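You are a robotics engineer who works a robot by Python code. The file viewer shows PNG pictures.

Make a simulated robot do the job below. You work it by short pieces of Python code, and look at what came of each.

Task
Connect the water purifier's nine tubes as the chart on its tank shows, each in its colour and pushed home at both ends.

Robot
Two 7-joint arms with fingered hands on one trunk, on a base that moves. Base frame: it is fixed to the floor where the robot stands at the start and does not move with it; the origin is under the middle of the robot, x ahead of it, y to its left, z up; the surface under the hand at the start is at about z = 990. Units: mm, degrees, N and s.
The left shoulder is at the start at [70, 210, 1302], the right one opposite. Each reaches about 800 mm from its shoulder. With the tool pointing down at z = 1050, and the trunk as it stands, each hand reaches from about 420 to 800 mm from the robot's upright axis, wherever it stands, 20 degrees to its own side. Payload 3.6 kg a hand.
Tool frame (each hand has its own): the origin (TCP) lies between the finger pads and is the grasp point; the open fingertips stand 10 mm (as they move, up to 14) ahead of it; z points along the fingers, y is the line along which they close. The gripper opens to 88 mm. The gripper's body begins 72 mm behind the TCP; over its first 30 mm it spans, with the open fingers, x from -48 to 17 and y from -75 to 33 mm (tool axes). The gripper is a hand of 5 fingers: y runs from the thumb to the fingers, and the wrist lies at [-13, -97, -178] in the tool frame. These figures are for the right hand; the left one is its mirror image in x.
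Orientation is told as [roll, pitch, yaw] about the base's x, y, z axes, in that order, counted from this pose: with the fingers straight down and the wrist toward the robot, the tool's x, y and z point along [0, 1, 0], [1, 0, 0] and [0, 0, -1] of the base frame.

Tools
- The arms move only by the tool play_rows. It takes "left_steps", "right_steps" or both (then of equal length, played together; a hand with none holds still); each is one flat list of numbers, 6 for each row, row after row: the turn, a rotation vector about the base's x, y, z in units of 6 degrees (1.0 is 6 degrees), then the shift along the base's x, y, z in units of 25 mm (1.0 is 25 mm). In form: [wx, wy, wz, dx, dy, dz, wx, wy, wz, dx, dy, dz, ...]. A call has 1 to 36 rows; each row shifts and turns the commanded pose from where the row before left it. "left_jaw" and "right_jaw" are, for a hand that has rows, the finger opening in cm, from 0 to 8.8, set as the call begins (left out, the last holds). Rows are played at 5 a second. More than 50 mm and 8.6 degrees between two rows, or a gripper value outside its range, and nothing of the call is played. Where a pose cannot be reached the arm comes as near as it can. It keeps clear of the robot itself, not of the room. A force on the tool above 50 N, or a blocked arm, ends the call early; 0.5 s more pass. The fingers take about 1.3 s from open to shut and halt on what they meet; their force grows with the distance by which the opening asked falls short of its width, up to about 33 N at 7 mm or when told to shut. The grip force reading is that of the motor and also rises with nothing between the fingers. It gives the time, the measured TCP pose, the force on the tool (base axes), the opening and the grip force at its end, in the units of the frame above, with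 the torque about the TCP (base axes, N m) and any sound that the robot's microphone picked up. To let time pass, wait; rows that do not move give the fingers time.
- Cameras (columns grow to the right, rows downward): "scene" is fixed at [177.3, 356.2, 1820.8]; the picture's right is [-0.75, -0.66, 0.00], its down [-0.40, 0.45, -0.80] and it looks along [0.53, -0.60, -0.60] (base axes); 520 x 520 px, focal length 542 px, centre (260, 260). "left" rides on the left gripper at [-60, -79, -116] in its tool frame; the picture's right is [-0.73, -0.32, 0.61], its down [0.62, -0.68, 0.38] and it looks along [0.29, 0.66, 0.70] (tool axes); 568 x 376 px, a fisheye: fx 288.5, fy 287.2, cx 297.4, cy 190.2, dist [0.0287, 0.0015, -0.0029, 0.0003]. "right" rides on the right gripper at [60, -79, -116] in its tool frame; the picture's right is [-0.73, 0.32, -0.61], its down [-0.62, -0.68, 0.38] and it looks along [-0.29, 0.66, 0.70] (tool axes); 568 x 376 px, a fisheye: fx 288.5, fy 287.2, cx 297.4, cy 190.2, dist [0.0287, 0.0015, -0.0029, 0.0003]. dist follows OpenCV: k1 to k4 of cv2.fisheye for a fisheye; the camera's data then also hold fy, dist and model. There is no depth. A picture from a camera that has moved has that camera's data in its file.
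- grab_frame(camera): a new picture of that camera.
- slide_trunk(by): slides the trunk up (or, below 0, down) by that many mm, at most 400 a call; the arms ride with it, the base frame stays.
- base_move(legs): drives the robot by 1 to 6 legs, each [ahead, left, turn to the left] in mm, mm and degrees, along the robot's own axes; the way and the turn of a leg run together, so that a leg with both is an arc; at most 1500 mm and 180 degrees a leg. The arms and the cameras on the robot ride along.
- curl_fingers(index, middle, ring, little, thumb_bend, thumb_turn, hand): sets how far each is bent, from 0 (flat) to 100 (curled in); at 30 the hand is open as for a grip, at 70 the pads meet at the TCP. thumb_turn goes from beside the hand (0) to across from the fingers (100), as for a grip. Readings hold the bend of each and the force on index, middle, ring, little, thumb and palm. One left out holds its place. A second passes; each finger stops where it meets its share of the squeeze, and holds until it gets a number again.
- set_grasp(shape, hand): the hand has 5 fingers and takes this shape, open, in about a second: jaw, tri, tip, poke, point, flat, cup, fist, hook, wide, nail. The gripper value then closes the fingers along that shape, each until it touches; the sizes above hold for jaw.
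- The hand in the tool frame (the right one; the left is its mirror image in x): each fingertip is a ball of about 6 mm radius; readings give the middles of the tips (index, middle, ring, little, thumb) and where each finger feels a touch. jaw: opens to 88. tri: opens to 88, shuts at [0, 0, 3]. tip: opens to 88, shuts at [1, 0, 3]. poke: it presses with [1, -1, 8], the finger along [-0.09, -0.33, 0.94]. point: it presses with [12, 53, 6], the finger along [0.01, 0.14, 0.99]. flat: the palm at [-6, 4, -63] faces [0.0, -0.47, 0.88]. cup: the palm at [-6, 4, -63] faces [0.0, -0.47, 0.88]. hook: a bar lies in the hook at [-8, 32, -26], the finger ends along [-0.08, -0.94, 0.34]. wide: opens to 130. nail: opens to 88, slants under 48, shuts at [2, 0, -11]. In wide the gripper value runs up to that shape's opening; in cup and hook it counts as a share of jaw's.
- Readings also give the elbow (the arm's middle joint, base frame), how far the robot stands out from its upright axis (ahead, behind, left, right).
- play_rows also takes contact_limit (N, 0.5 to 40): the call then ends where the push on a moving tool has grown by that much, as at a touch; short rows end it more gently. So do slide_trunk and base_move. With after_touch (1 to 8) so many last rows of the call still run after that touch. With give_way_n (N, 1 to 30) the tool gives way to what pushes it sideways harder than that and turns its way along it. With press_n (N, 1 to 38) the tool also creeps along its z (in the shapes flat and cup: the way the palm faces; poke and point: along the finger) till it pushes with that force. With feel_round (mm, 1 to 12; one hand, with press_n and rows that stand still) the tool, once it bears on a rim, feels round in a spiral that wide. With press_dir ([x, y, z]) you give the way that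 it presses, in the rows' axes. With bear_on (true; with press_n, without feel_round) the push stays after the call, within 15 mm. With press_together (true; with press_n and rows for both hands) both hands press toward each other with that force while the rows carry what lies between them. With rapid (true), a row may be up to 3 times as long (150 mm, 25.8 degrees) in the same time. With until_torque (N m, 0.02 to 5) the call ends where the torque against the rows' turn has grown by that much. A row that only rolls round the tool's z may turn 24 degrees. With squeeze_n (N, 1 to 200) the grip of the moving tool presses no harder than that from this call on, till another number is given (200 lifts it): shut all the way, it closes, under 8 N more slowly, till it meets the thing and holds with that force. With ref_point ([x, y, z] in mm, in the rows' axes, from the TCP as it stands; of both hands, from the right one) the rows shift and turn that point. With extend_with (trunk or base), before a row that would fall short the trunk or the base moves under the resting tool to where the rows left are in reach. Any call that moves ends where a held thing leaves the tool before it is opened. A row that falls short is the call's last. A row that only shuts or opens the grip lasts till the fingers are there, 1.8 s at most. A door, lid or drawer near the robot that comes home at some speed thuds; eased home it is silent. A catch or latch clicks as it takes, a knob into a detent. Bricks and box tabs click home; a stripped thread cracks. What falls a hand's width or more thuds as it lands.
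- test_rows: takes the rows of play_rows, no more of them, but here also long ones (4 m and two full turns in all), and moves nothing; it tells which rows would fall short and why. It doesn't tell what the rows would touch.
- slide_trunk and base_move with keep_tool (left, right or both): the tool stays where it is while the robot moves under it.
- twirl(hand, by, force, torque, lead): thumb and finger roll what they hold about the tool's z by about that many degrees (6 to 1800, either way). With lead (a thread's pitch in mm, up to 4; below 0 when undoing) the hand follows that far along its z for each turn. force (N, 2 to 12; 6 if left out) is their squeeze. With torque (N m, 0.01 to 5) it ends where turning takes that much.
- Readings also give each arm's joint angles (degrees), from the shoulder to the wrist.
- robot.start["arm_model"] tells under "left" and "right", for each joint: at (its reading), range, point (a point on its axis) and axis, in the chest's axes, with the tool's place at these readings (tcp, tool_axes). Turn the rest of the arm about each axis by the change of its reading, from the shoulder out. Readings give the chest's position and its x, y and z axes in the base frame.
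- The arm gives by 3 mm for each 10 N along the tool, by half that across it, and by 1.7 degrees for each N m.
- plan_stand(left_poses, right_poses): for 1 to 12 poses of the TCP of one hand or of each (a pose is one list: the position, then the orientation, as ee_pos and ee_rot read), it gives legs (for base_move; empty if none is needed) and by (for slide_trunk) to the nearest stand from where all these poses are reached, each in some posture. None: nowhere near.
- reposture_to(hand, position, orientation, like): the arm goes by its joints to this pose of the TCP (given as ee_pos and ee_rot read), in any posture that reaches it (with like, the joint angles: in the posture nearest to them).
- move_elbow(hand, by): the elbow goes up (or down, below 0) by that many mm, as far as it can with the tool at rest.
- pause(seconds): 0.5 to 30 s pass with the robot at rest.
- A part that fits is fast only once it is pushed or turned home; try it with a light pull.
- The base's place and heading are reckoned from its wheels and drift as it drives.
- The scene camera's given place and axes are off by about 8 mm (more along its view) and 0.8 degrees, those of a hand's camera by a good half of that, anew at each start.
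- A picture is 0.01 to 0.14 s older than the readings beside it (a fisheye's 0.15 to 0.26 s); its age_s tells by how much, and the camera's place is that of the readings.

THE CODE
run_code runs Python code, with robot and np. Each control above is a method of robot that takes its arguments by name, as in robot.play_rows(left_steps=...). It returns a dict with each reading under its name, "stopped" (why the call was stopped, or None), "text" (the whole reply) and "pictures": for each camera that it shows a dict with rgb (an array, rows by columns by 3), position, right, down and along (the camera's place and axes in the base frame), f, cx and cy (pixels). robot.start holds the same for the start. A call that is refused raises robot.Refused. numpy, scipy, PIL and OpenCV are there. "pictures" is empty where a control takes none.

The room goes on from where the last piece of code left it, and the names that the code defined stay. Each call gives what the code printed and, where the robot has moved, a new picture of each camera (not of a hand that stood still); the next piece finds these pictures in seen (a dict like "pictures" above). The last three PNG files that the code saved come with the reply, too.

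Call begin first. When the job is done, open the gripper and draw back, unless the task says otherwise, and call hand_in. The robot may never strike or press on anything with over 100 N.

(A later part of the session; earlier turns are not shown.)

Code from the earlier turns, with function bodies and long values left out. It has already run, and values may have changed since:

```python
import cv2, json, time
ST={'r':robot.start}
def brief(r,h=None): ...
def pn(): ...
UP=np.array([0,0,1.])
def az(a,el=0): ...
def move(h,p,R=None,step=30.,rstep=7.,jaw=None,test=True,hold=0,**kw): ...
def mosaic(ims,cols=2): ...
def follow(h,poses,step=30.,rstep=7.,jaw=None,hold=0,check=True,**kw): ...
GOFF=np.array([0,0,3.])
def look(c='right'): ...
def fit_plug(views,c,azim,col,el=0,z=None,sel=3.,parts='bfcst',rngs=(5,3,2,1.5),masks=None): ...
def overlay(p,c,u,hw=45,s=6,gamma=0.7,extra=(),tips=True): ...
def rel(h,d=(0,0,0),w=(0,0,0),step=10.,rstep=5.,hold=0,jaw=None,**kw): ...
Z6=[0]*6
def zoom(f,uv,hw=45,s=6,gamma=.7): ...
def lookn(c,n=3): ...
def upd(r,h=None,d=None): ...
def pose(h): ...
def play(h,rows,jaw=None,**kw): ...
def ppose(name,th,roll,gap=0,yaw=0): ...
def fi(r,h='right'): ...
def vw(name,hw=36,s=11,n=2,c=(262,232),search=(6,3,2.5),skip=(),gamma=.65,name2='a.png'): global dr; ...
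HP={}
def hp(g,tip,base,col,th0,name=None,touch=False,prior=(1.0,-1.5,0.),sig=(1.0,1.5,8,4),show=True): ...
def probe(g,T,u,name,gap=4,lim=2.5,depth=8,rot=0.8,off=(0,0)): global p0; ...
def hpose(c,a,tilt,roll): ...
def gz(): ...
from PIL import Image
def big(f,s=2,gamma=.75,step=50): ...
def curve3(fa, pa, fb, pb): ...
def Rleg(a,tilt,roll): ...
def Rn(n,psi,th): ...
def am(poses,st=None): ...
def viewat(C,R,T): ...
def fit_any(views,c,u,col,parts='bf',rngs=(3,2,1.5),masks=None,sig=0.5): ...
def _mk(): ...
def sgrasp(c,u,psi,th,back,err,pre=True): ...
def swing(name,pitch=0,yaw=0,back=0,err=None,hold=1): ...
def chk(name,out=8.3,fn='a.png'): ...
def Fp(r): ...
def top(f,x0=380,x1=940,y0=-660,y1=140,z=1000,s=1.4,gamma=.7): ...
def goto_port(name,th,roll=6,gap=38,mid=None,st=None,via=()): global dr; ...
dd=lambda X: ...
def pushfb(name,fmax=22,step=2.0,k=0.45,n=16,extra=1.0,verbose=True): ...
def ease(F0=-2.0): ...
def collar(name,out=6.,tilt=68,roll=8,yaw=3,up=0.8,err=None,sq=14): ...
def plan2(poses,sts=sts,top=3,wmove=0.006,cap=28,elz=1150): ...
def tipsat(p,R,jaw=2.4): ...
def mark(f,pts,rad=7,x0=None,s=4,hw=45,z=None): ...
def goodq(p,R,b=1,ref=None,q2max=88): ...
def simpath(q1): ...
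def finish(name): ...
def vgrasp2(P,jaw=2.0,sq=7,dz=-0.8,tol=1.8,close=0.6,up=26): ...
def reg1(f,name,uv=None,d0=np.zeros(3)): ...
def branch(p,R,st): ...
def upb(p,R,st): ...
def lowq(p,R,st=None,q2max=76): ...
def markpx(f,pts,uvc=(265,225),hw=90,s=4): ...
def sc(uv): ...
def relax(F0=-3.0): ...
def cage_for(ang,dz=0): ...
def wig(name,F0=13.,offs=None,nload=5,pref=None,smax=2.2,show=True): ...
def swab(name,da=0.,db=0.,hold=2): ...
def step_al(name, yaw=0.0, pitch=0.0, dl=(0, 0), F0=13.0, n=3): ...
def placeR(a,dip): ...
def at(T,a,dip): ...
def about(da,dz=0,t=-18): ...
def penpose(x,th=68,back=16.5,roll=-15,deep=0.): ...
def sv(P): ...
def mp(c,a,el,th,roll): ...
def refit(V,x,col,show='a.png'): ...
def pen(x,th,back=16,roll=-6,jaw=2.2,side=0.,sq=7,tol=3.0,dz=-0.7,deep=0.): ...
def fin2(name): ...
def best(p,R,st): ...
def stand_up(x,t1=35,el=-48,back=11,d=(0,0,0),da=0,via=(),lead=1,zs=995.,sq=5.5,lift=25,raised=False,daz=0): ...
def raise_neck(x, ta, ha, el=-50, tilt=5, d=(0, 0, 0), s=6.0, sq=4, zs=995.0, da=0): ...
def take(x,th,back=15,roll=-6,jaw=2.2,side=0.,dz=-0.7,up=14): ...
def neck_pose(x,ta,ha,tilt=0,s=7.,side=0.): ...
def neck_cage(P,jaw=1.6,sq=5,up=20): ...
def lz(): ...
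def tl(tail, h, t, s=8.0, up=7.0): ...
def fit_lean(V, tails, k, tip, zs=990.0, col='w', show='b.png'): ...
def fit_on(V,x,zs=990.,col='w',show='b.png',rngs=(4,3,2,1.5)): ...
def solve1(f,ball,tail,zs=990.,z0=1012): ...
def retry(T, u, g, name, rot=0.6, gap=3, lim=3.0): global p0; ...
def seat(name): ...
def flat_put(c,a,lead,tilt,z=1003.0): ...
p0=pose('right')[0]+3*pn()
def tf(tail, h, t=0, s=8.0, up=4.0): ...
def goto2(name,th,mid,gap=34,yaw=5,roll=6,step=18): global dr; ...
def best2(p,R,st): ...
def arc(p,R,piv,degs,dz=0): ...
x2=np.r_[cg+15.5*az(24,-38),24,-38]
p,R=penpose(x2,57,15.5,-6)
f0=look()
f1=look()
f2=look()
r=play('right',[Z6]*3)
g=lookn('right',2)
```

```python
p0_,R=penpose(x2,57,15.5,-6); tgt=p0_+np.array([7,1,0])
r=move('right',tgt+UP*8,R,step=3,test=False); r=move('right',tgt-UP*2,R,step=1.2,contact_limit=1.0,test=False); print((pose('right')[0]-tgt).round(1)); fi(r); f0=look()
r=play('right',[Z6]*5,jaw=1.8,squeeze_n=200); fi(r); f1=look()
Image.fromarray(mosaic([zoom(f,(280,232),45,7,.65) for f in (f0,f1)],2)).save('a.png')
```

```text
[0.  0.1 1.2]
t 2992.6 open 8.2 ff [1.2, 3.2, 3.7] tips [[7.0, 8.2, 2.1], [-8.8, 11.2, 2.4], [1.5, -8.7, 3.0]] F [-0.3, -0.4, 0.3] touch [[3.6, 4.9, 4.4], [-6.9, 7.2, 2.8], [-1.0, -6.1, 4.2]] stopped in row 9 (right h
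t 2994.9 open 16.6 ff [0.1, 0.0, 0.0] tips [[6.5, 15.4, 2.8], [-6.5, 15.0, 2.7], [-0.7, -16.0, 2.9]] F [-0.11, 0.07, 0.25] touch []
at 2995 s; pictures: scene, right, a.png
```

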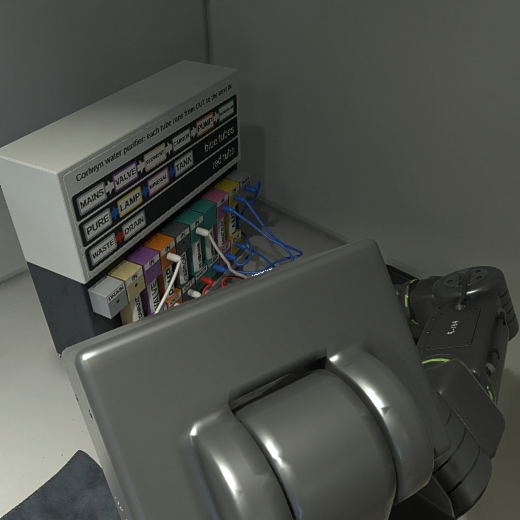

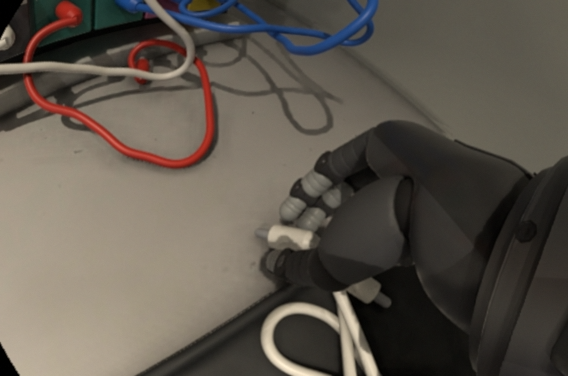

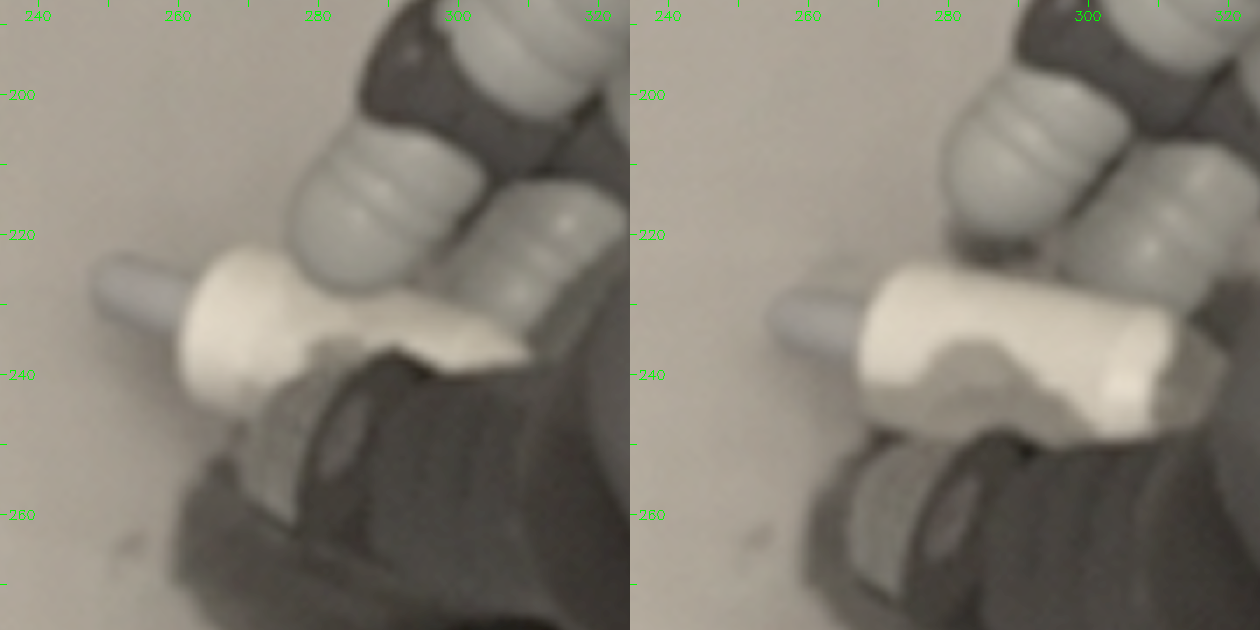

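```python
f=lookn('right',3); y=solve1(f,(258.8,232.5),(319.5,240))
z,n,e=fit_plug([f],y[:3],y[3],'w',el=y[4],sel=4.,z=(y[2],0.3),rngs=(2,1.5)); print(z.round(1),n,e)
Image.fromarray(mosaic([overlay(f,q[:3],az(q[3],q[4]),hw=45,s=7) for q in (y,z)],2)).save('a.png')
p,R=pose('right'); 
for q in (y,z):
    pp,RR=penpose(q,57,15.5,-6); print((pp-p).round(1), np.round(tipsat(pp,RR,1.8),1).tolist())
```

```text
ball [ 699.7 -324.2  992.9] tail [ 671.5 -335.8 1015.8] res [0.] x [ 692.2 -327.2  999.    22.5  -36.9]
[ 691.3 -327.2  998.9   27.9  -37.7] [37] 0.3266703496152209
[-2.3 -3.5 -1.1] [[693.4, -342.8, 1011.9], [681.7, -348.9, 1007.2], [674.0, -318.1, 1007.0]]
[-2.5 -4.6 -0.9] [[694.1, -342.5, 1012.0], [683.1, -349.8, 1007.4], [672.4, -319.8, 1007.1]]
at 2995 s; pictures: a.png
```

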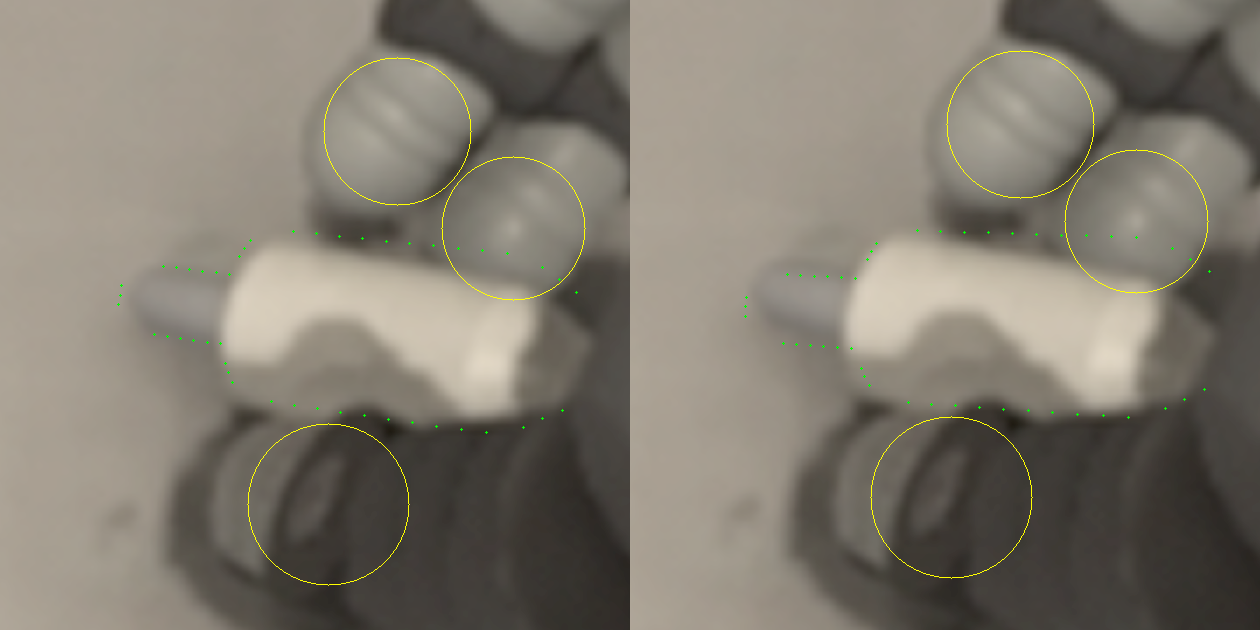

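```python
y=solve1(f,(258.8,232.8),(319.5,242.5))
pp,RR=penpose(y,57,15.5,-6)
r=move('right',pp-UP*1.0,RR,step=1.5,rstep=2,contact_limit=2.0,test=False,hold=1); print((pose('right')[0]-pp).round(1)); fi(r); f0=look()
r=play('right',[Z6]*7,jaw=0.6,squeeze_n=7); fi(r); f1=look()
r=rel('right',(0,0,12),step=4,hold=2); fi(r); f2=look()
Image.fromarray(mosaic([zoom(f,(280,232),45,5,.65) for f in (f0,f1,f2)],3)).save('a.png')
```

```text
ball [ 699.5 -324.   992.9] tail [ 670.6 -335.3 1014.9] res [0.] x [ 691.8 -327.   998.7   21.3  -35.4]
[ 0.6  0.4 -1.5]
t 2996.3 open 16.8 ff [0.1, 0.1, 1.0] tips [[6.5, 15.4, 2.8], [-6.5, 15.0, 2.7], [0.4, -16.1, 2.9]] F [1.0, -0.1, 0.7] touch [[-5.1, -21.8, -2.8]] 
t 2998.3 open 10.2 ff [3.7, 1.9, 5.9] tips [[7.9, 10.8, 3.7], [-8.5, 10.7, 3.5], [0.6, -10.0, 1.3]] F [0.06, -0.15, 0.04] touch [[5.9, 7.1, 3.7], [-5.5, 6.2, 0.8], [0.2, -5.7, 1.8]] 
t 2999.4 open 10.2 ff [3.4, 2.0, 5.8] tips [[7.9, 10.8, 3.7], [-8.5, 10.7, 3.5], [0.6, -10.0, 1.3]] F [-0.69, 0.07, -0.11] touch [[4.7, 6.5, 3.8], [-5.0, 6.0, 0.9], [-0.1, -6.1, 2.0]]
at 2999 s; pictures: scene, right, a.png
```

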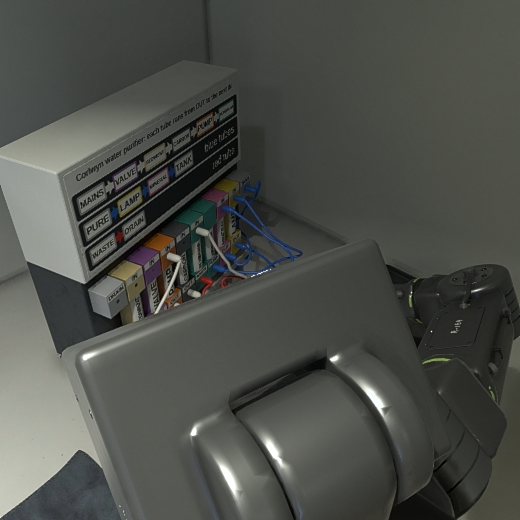

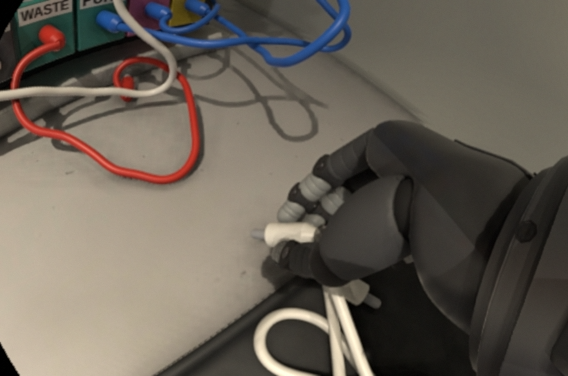

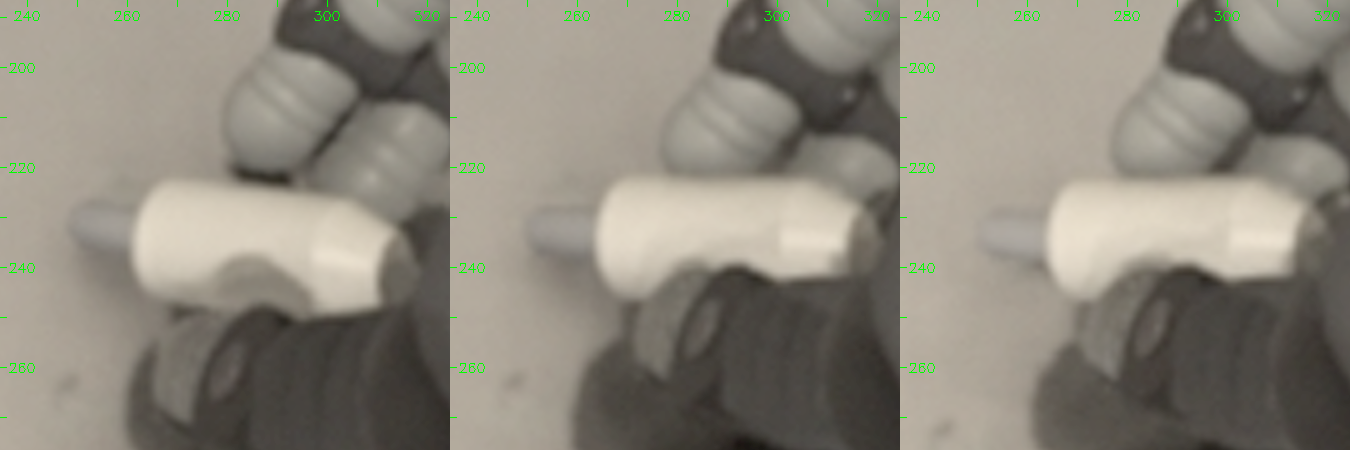

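```python
p,R=pose('right')
mid=[(p+UP*55,R),mp((700,-260,1090),20,-25,57,-3),mp((730,-180,1085),18,-10,58,3)]
g=goto2('L2',60,mid,gap=80)
Image.fromarray(big(g)).save('b.png'); Image.fromarray(cv2.resize(lookn('left',3)['rgb'][130:376,280:568],None,fx=3,fy=3,interpolation=cv2.INTER_CUBIC)).save('c.png')
```

```text
t 3003.9 open 9.8 ff [3.1, 3.0, 5.7] tips [[7.9, 10.8, 3.7], [-8.5, 10.7, 3.5], [0.6, -10.0, 1.3]] F [0.1, -0.45, 0.07] touch [[5.3, 8.2, 4.7], [-7.0, 6.8, 1.4], [-0.1, -4.6, 0.8]] 
right pos [750.1, -158.5, 1060.6] rot [59.9, 6.2, -84.1] F [-0.1, 0.2, 0.7] open 9.8 grip 7.5 q [26.9, 60.0, -53.1, 100.1, -7.8, -61.6, 169.3] elbow [331.9, -215.2, 1241.6]
stopped None base [181.4, 256.2, -1.8] out [597.0, 267.0, 561.0, 540.0] chest [185.9, 254.5, 1387.7]
reg right [-1.13  2.21 -0.32 -0.07 -0.02  0.09] {'L1': 0.1, 'L2': 0.09, 'U2': 0.05, 'U4': 0.03}
hole px [174.4 235.3]
at 3004 s; pictures: scene, right, a.png, b.png, c.png
```

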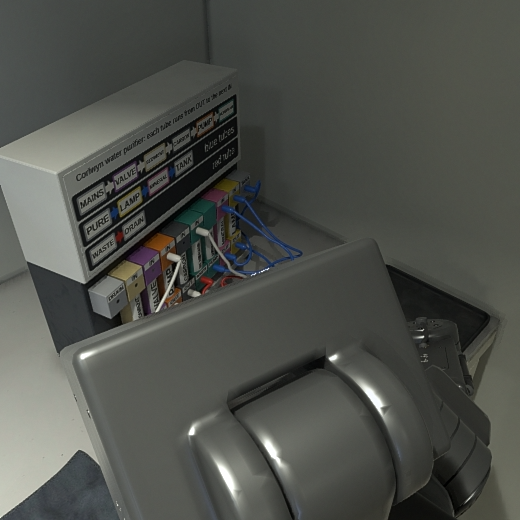

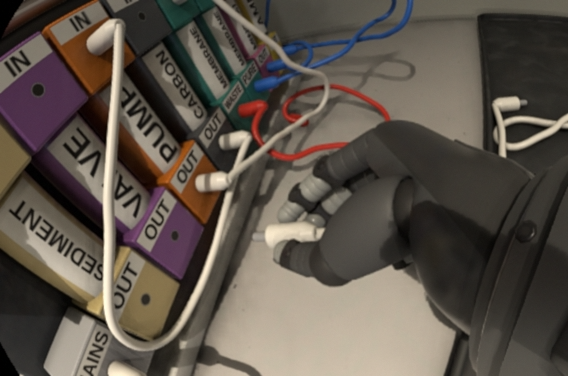

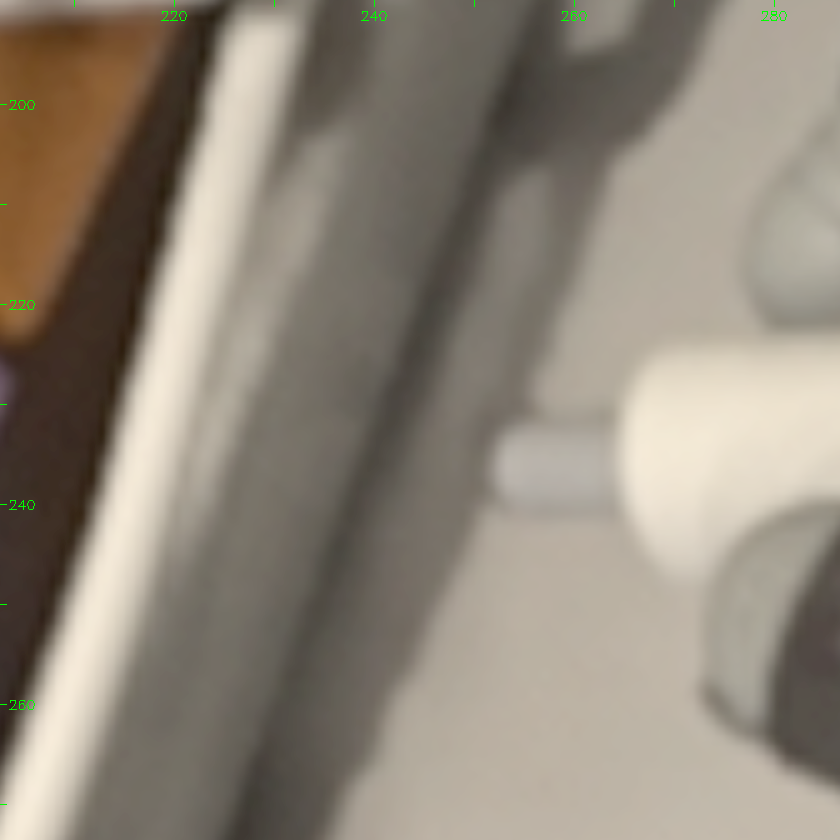

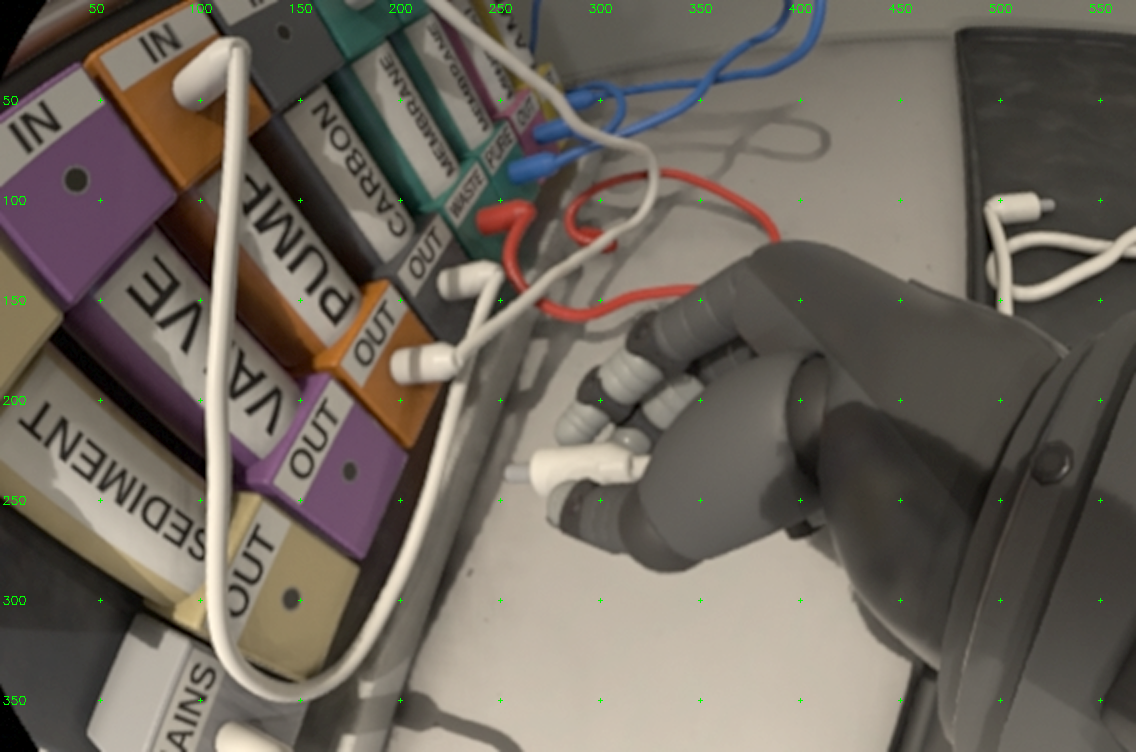

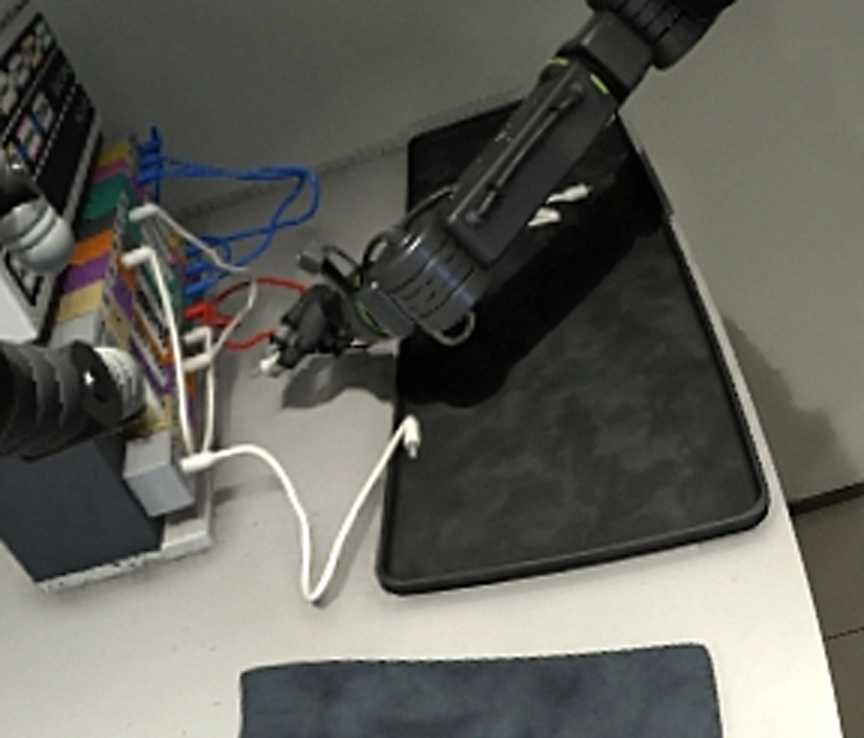

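```python
r=upd(robot.move_elbow(hand='right',by=-75)); brief(r,'right')
p,R=ppose('L2',60,6,24,5)
r=follow('right',[(p+UP*6,R)],step=12,hold=3); fi(r); brief(r,'right')
g=vw('L2',c=(245,232),hw=42,s=10)
```

```text
right pos [750.0, -158.3, 1060.7] rot [59.8, 6.2, -84.0] F [-0.1, 0.3, -0.2] open 9.8 grip 7.7 q [8.5, 45.4, -21.6, 100.3, -11.7, -58.3, 146.9] elbow [300.9, -170.3, 1170.7]
stopped None base [181.4, 256.2, -1.8] out [597.0, 267.0, 561.0, 498.0] chest [186.4, 255.4, 1386.4]
t 3007.4 open 9.7 ff [3.1, 3.2, 5.4] tips [[7.9, 10.8, 3.7], [-8.5, 10.7, 3.5], [0.0, -8.9, 2.3]] F [0.11, -0.2, -0.08] touch [[4.2, 8.1, 4.0], [-6.2, 7.0, 0.8], [-0.3, -4.8, 1.7]] 
right pos [805.3, -144.9, 1065.3] rot [60.1, 5.8, -84.6] F [0.3, 0.1, 1.1] open 9.7 grip 6.8 q [19.5, 37.8, -24.6, 89.1, -13.1, -57.1, 142.3] elbow [350.6, -141.1, 1159.4]
stopped None base [181.4, 256.2, -1.8] out [652.0, 267.0, 561.0, 464.0] chest [186.8, 255.3, 1386.4]
reg right [-0.8   2.06 -0.51 -0.1  -0.    0.26] {'L1': 0.08, 'L2': 0.11, 'U2': 0.02}
hole px [243.  238.1]
at 3007 s; pictures: scene, right, a.png
```

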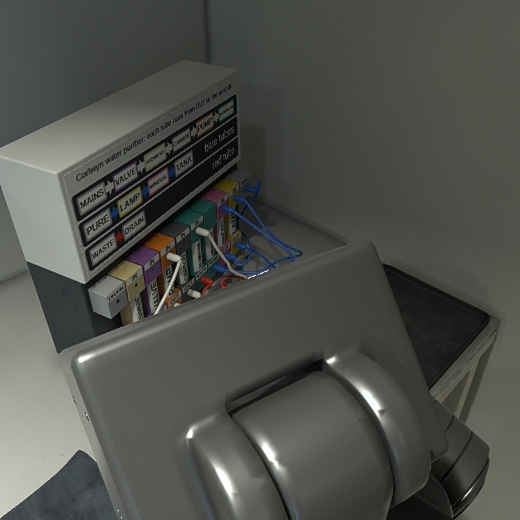

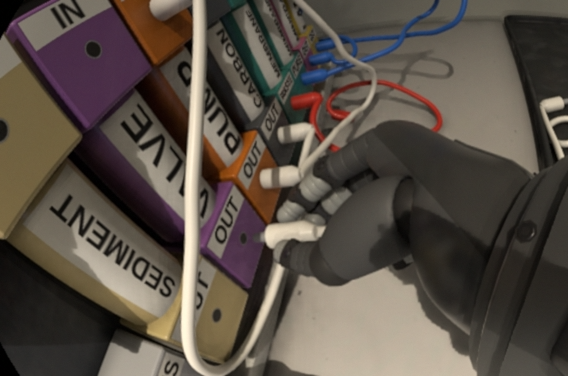

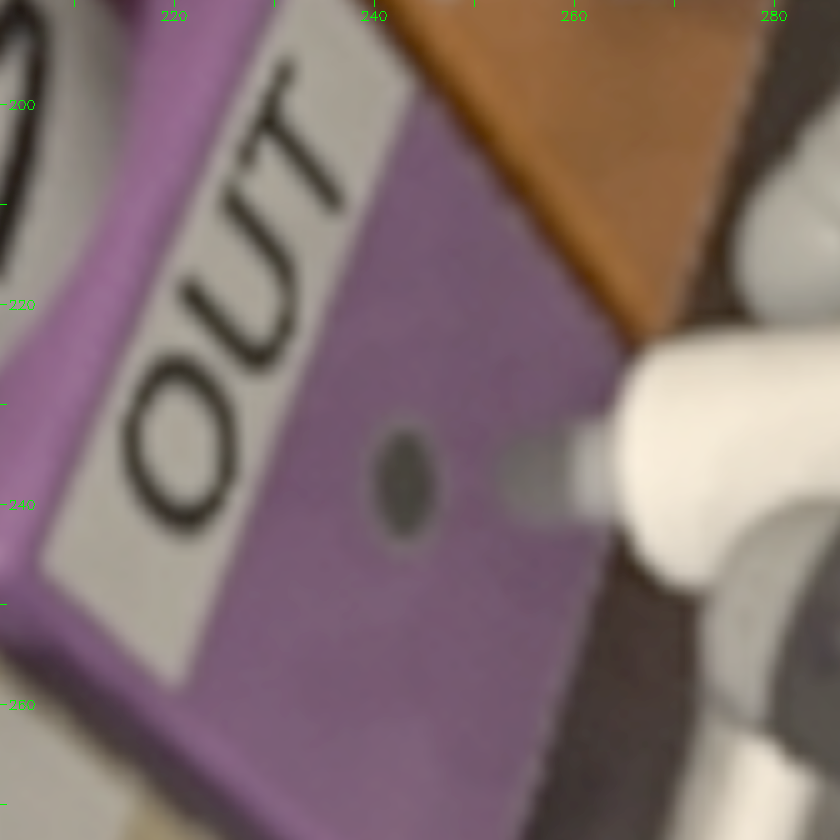

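```python
T,u=hp(g,(252.2,237.6),(264.3,236.6),'w',61.5,'L2',prior=(0.6,0.2,-3.5),sig=(0.9,1.0,7,5))
```

```text
front,ey,ev,th,yaw [13.1  0.8  0.4 65.5 -3.8] cost 0.3 nE 0 apex [252.2 237.5] base [264.3 236.7]
tip rel port (n,r,up): [-9.79 -1.74  3.15] axis az/el err [-0.9 -5. ]
at 3007 s; pictures: b.png
```

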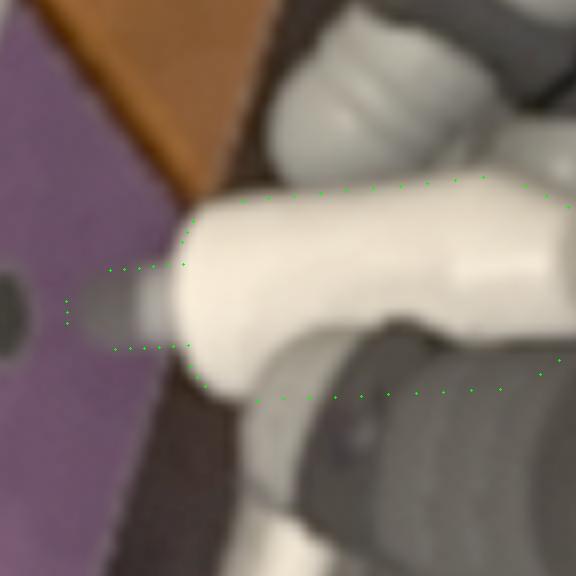

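```python
g=probe(g,T,u,'L2',rot=0.8,gap=4,lim=3.0); print(((pose('right')[0]-p0)@pn()).round(1))
```

```text
adv 3.1 F(n,r,z) [-1.8 -0.6  0. ] ff [3.1, 3.5, 0.0, 0.0, 5.8, 0.0] stop 
t 3011.2 open 9.7 ff [3.1, 3.5, 5.8] tips [[7.9, 10.8, 3.7], [-8.5, 10.7, 3.5], [-1.7, -9.0, 1.4]] F [-1.9, 0.2, 0.0] touch [[5.7, 7.7, 3.8], [-6.0, 6.8, 1.0], [-1.1, -4.9, 2.8]] stopped in row 12 (right 
reg right [ 0.48  0.73 -1.05 -0.12  0.03  0.01] {'L1': 0.0, 'U2': 0.0}
hole px [257.3 239. ]
3.1
at 3011 s; pictures: scene, right, a.png
```

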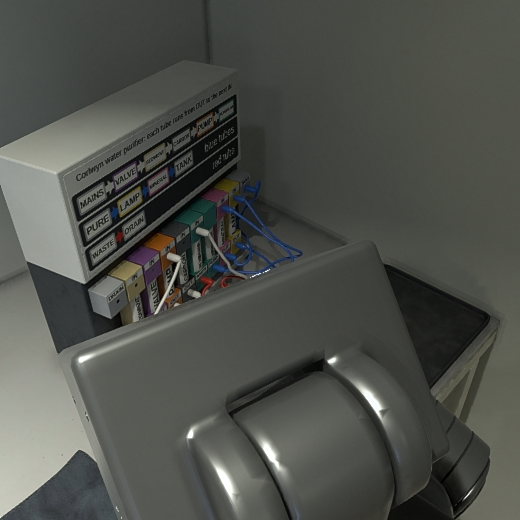

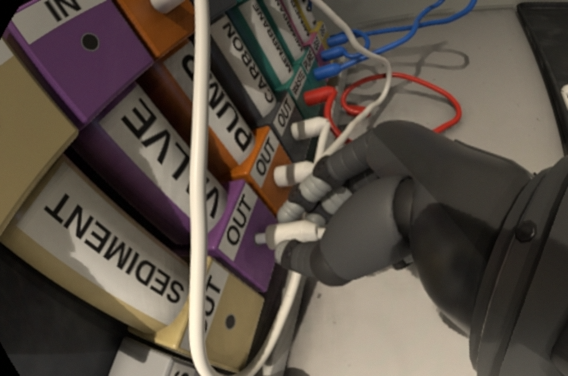

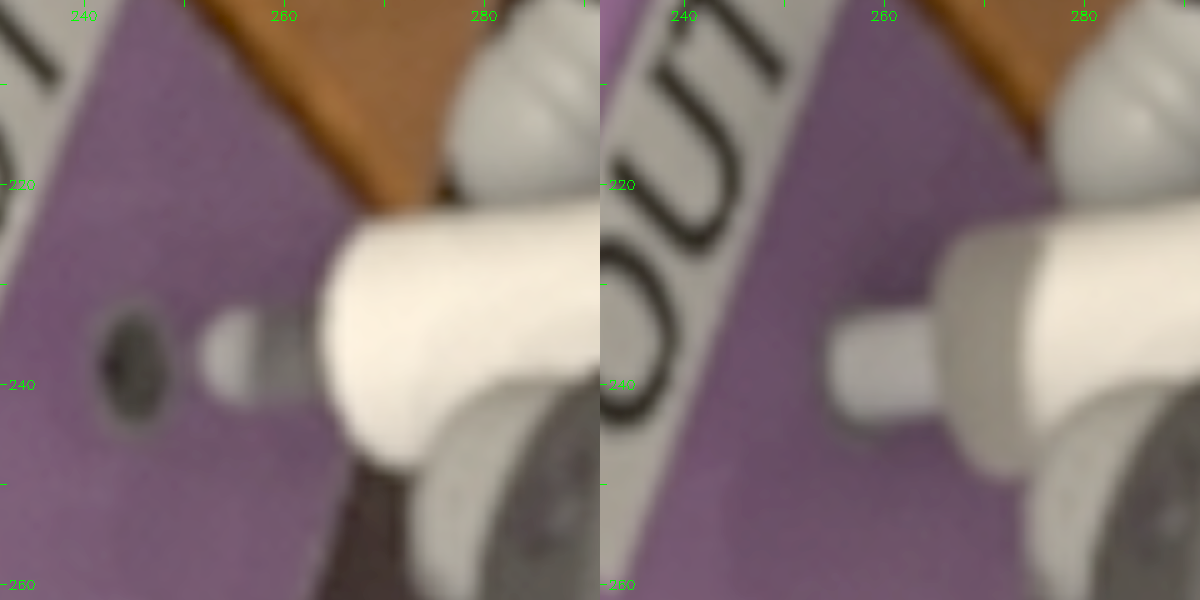

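```python
r=rel('right',pn()*1.2,step=2,hold=1); ok=seat('L2'); print(ok)
```

```text
t 3012.7 open 9.2 ff [5.5, 4.8, 10.2] tips [[7.7, 10.5, 3.2], [-8.5, 10.7, 3.5], [-0.9, -8.7, 1.9]] F [-2.6, 0.24, 0.32] touch [[6.6, 7.8, 4.0], [-4.7, 7.8, 2.3], [-1.2, -4.9, 2.0]] 
(0, 0) n,a,b [2.8 1.  0. ] F [-5.9 -0.5  0.5] ff [6.1, 5.3, 10.7] op 9.1
(0, 0) n,a,b [ 4.7  0.4 -0.1] F [-6.4 -0.7  0.9] ff [5.8, 5.3, 10.9] op 9.1
(0, 0) n,a,b [ 6.1  0.2 -0. ] F [-8.8 -0.6  0.3] ff [6.1, 5.5, 11.3] op 9.1
NO SNAP L2 t 3015.3
(0, 0) n,a,b [7.5 0.4 0. ] F [-11.8  -1.2  -0.4] ff [5.9, 6.1, 12.1] op 9.1
(0, 0) n,a,b [7.8 0.3 0.1] F [-12.3  -1.6   0.2] ff [6.1, 6.4, 12.3] op 9.1
(0, 0) n,a,b [ 8.3  0.  -0. ] F [-11.3  -0.4   0.9] ff [7.2, 6.1, 11.2] op 9.1
(0, 0) n,a,b [ 9.2  0.1 -0. ] F [-12.3  -0.8   0.6] ff [6.8, 6.1, 12.0] op 9.1
NO SNAP L2 t 3018.6
t 3018.6 open 9.1 ff [6.8, 6.1, 12.0] tips [[7.7, 10.5, 3.2], [-8.5, 10.7, 3.5], [-3.4, -8.5, 0.6]] F [-12.19, -1.49, 0.63] touch [[4.9, 7.0, 4.8], [-5.0, 8.0, 2.8], [-2.5, -3.9, 1.8]] 
False
at 3019 s; pictures: scene, right, a.png, b.png
```

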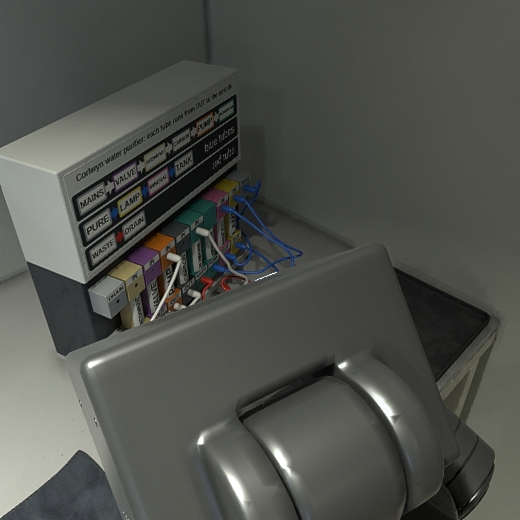

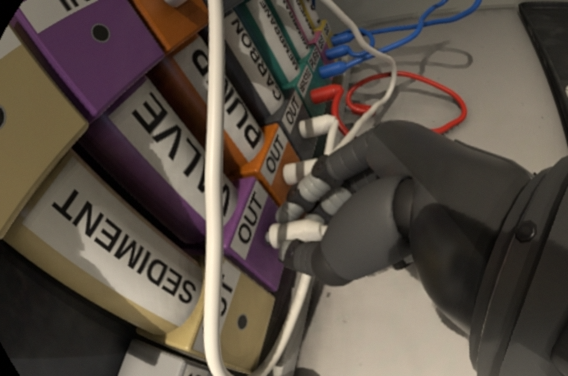

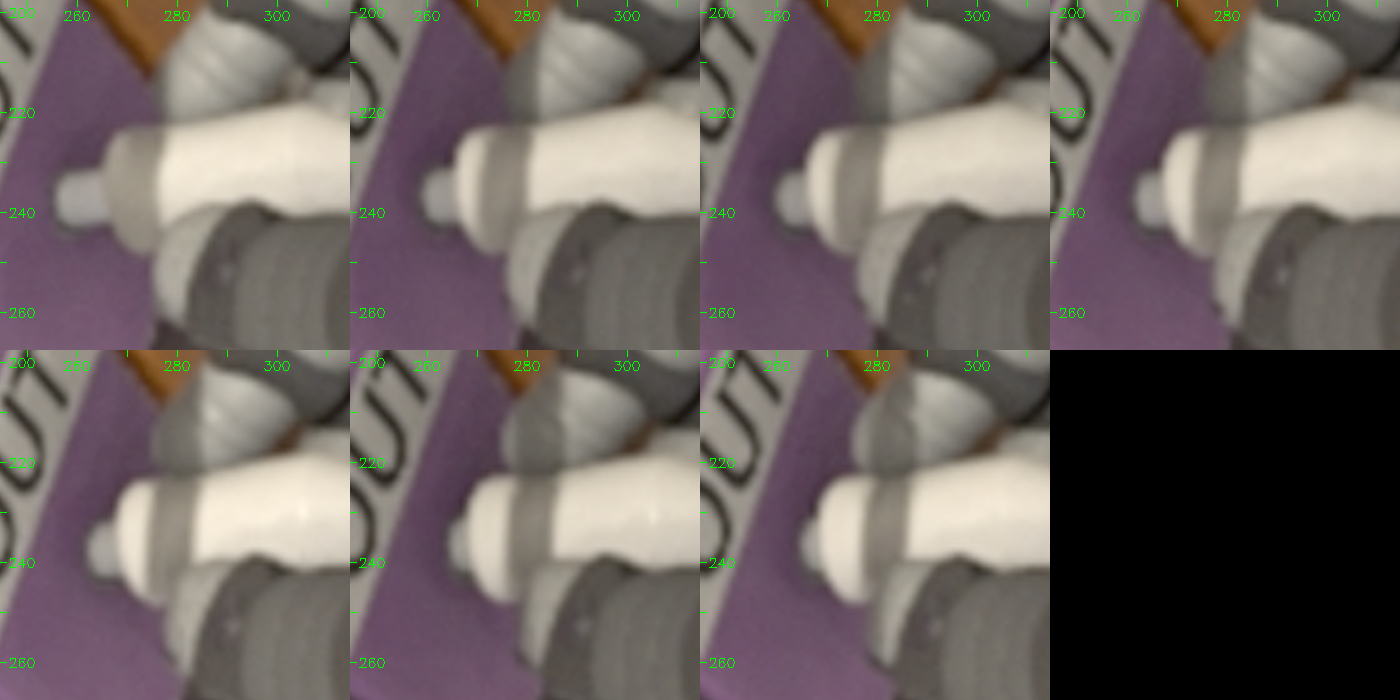

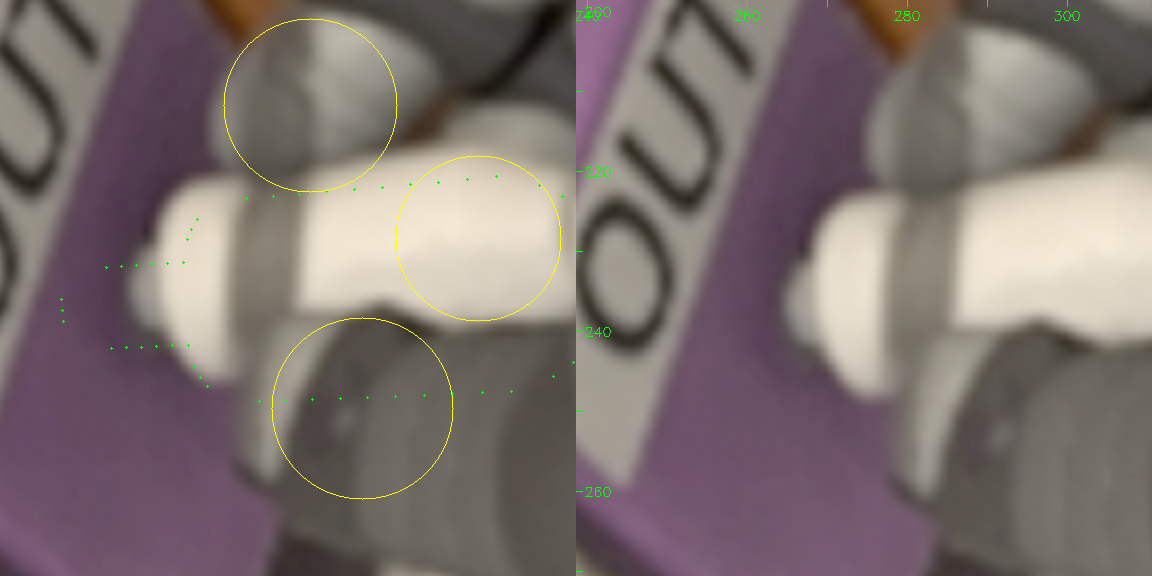

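```python
ok=wig('L2',F0=16.5,offs=[(0,0),(1.0,0),(-1.0,0),(0,-1),(0,1)],nload=2,smax=1.8,pref=ST['pref'])
if ok: fin2('L2')
```

```text
(0, 0) n,a,b [10.6  0.2 -0.1] F [-13.6  -1.7   0.6] ff [6.8, 6.4, 13.0] op 9.1
(0, 0) n,a,b [11.4  0.1 -0. ] F [-14.9  -2.4   0.3] ff [7.0, 6.7, 13.1] op 9.1
(0, 0) n,a,b [11.6  0.1  0. ] F [-15.   -2.3   0.4] ff [7.0, 6.6, 13.2] op 9.1
HEARD snap
(1.0, 0) n,a,b [12.2  0.9 -0. ] F [-11.8  -1.7   1.1] ff [9.3, 6.2, 12.6] op 8.8
SEATED L2 t 3022.0
final [-13.3  -2.7   1.4] [10.5, 6.0, 0.0, 0.0, 13.3, 0.0]
eased [-1.5 -1.   1.8]
reg right [ 1.15  1.53 -1.27 -0.09  0.12  0.01] {'L1': 0.01, 'U1': 0.02, 'U2': 0.02, 'U4': 0.0}
at 3029 s; pictures: scene, right, a.png, b.png
```

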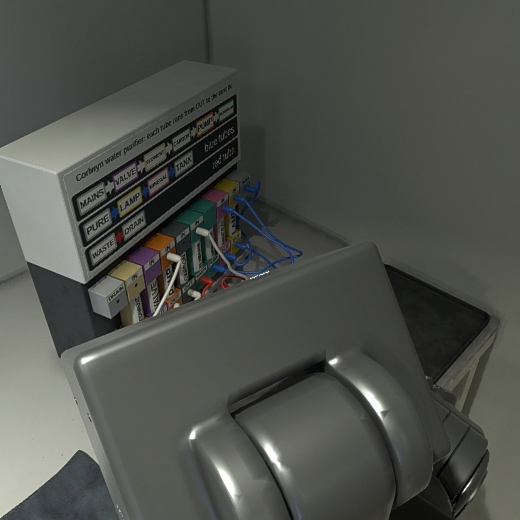

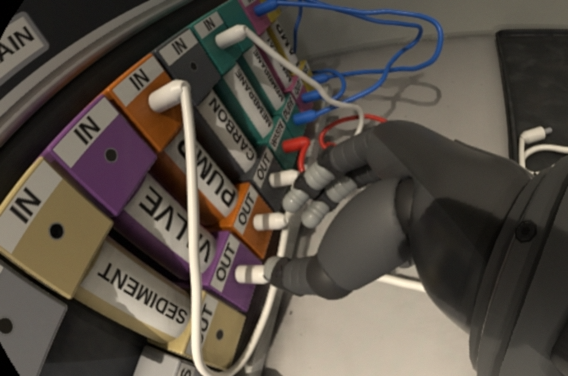

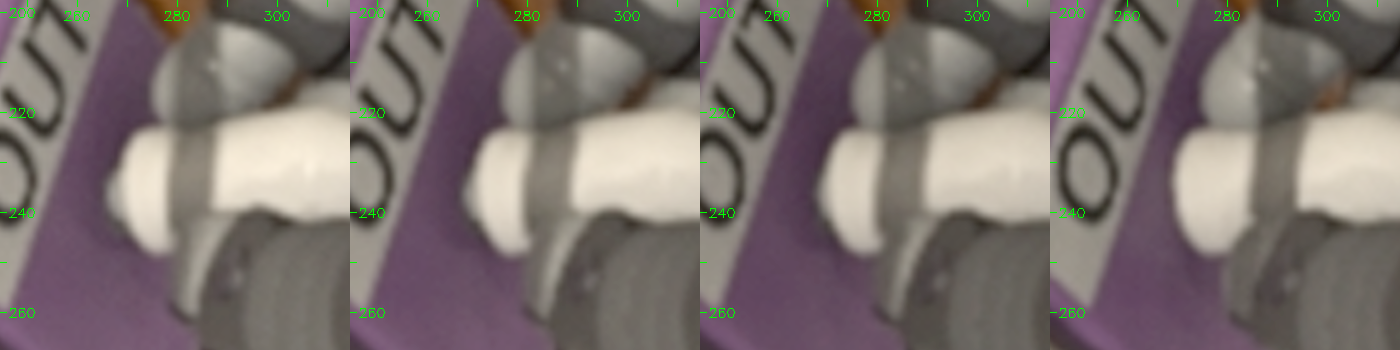

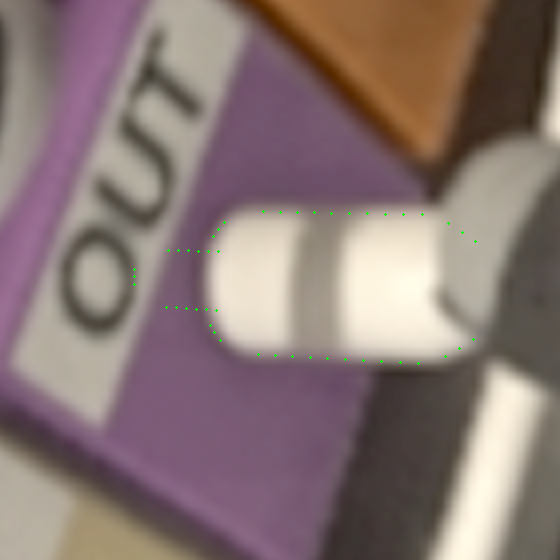

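```python
r=follow('right',[hpose((700,-200,1130),25,40,0)],hold=0)
V=sv((((640,-290,1110),35,20),((600,-350,1075),80,12)))
Image.fromarray(big(V[0])).save('a.png'); Image.fromarray(big(V[1])).save('b.png'); Image.fromarray(cv2.resize(lookn('left',3)['rgb'][130:376,280:568],None,fx=3,fy=3,interpolation=cv2.INTER_CUBIC)).save('c.png')
```

```text
at 3036 s; pictures: scene, right, a.png, b.png, c.png
```

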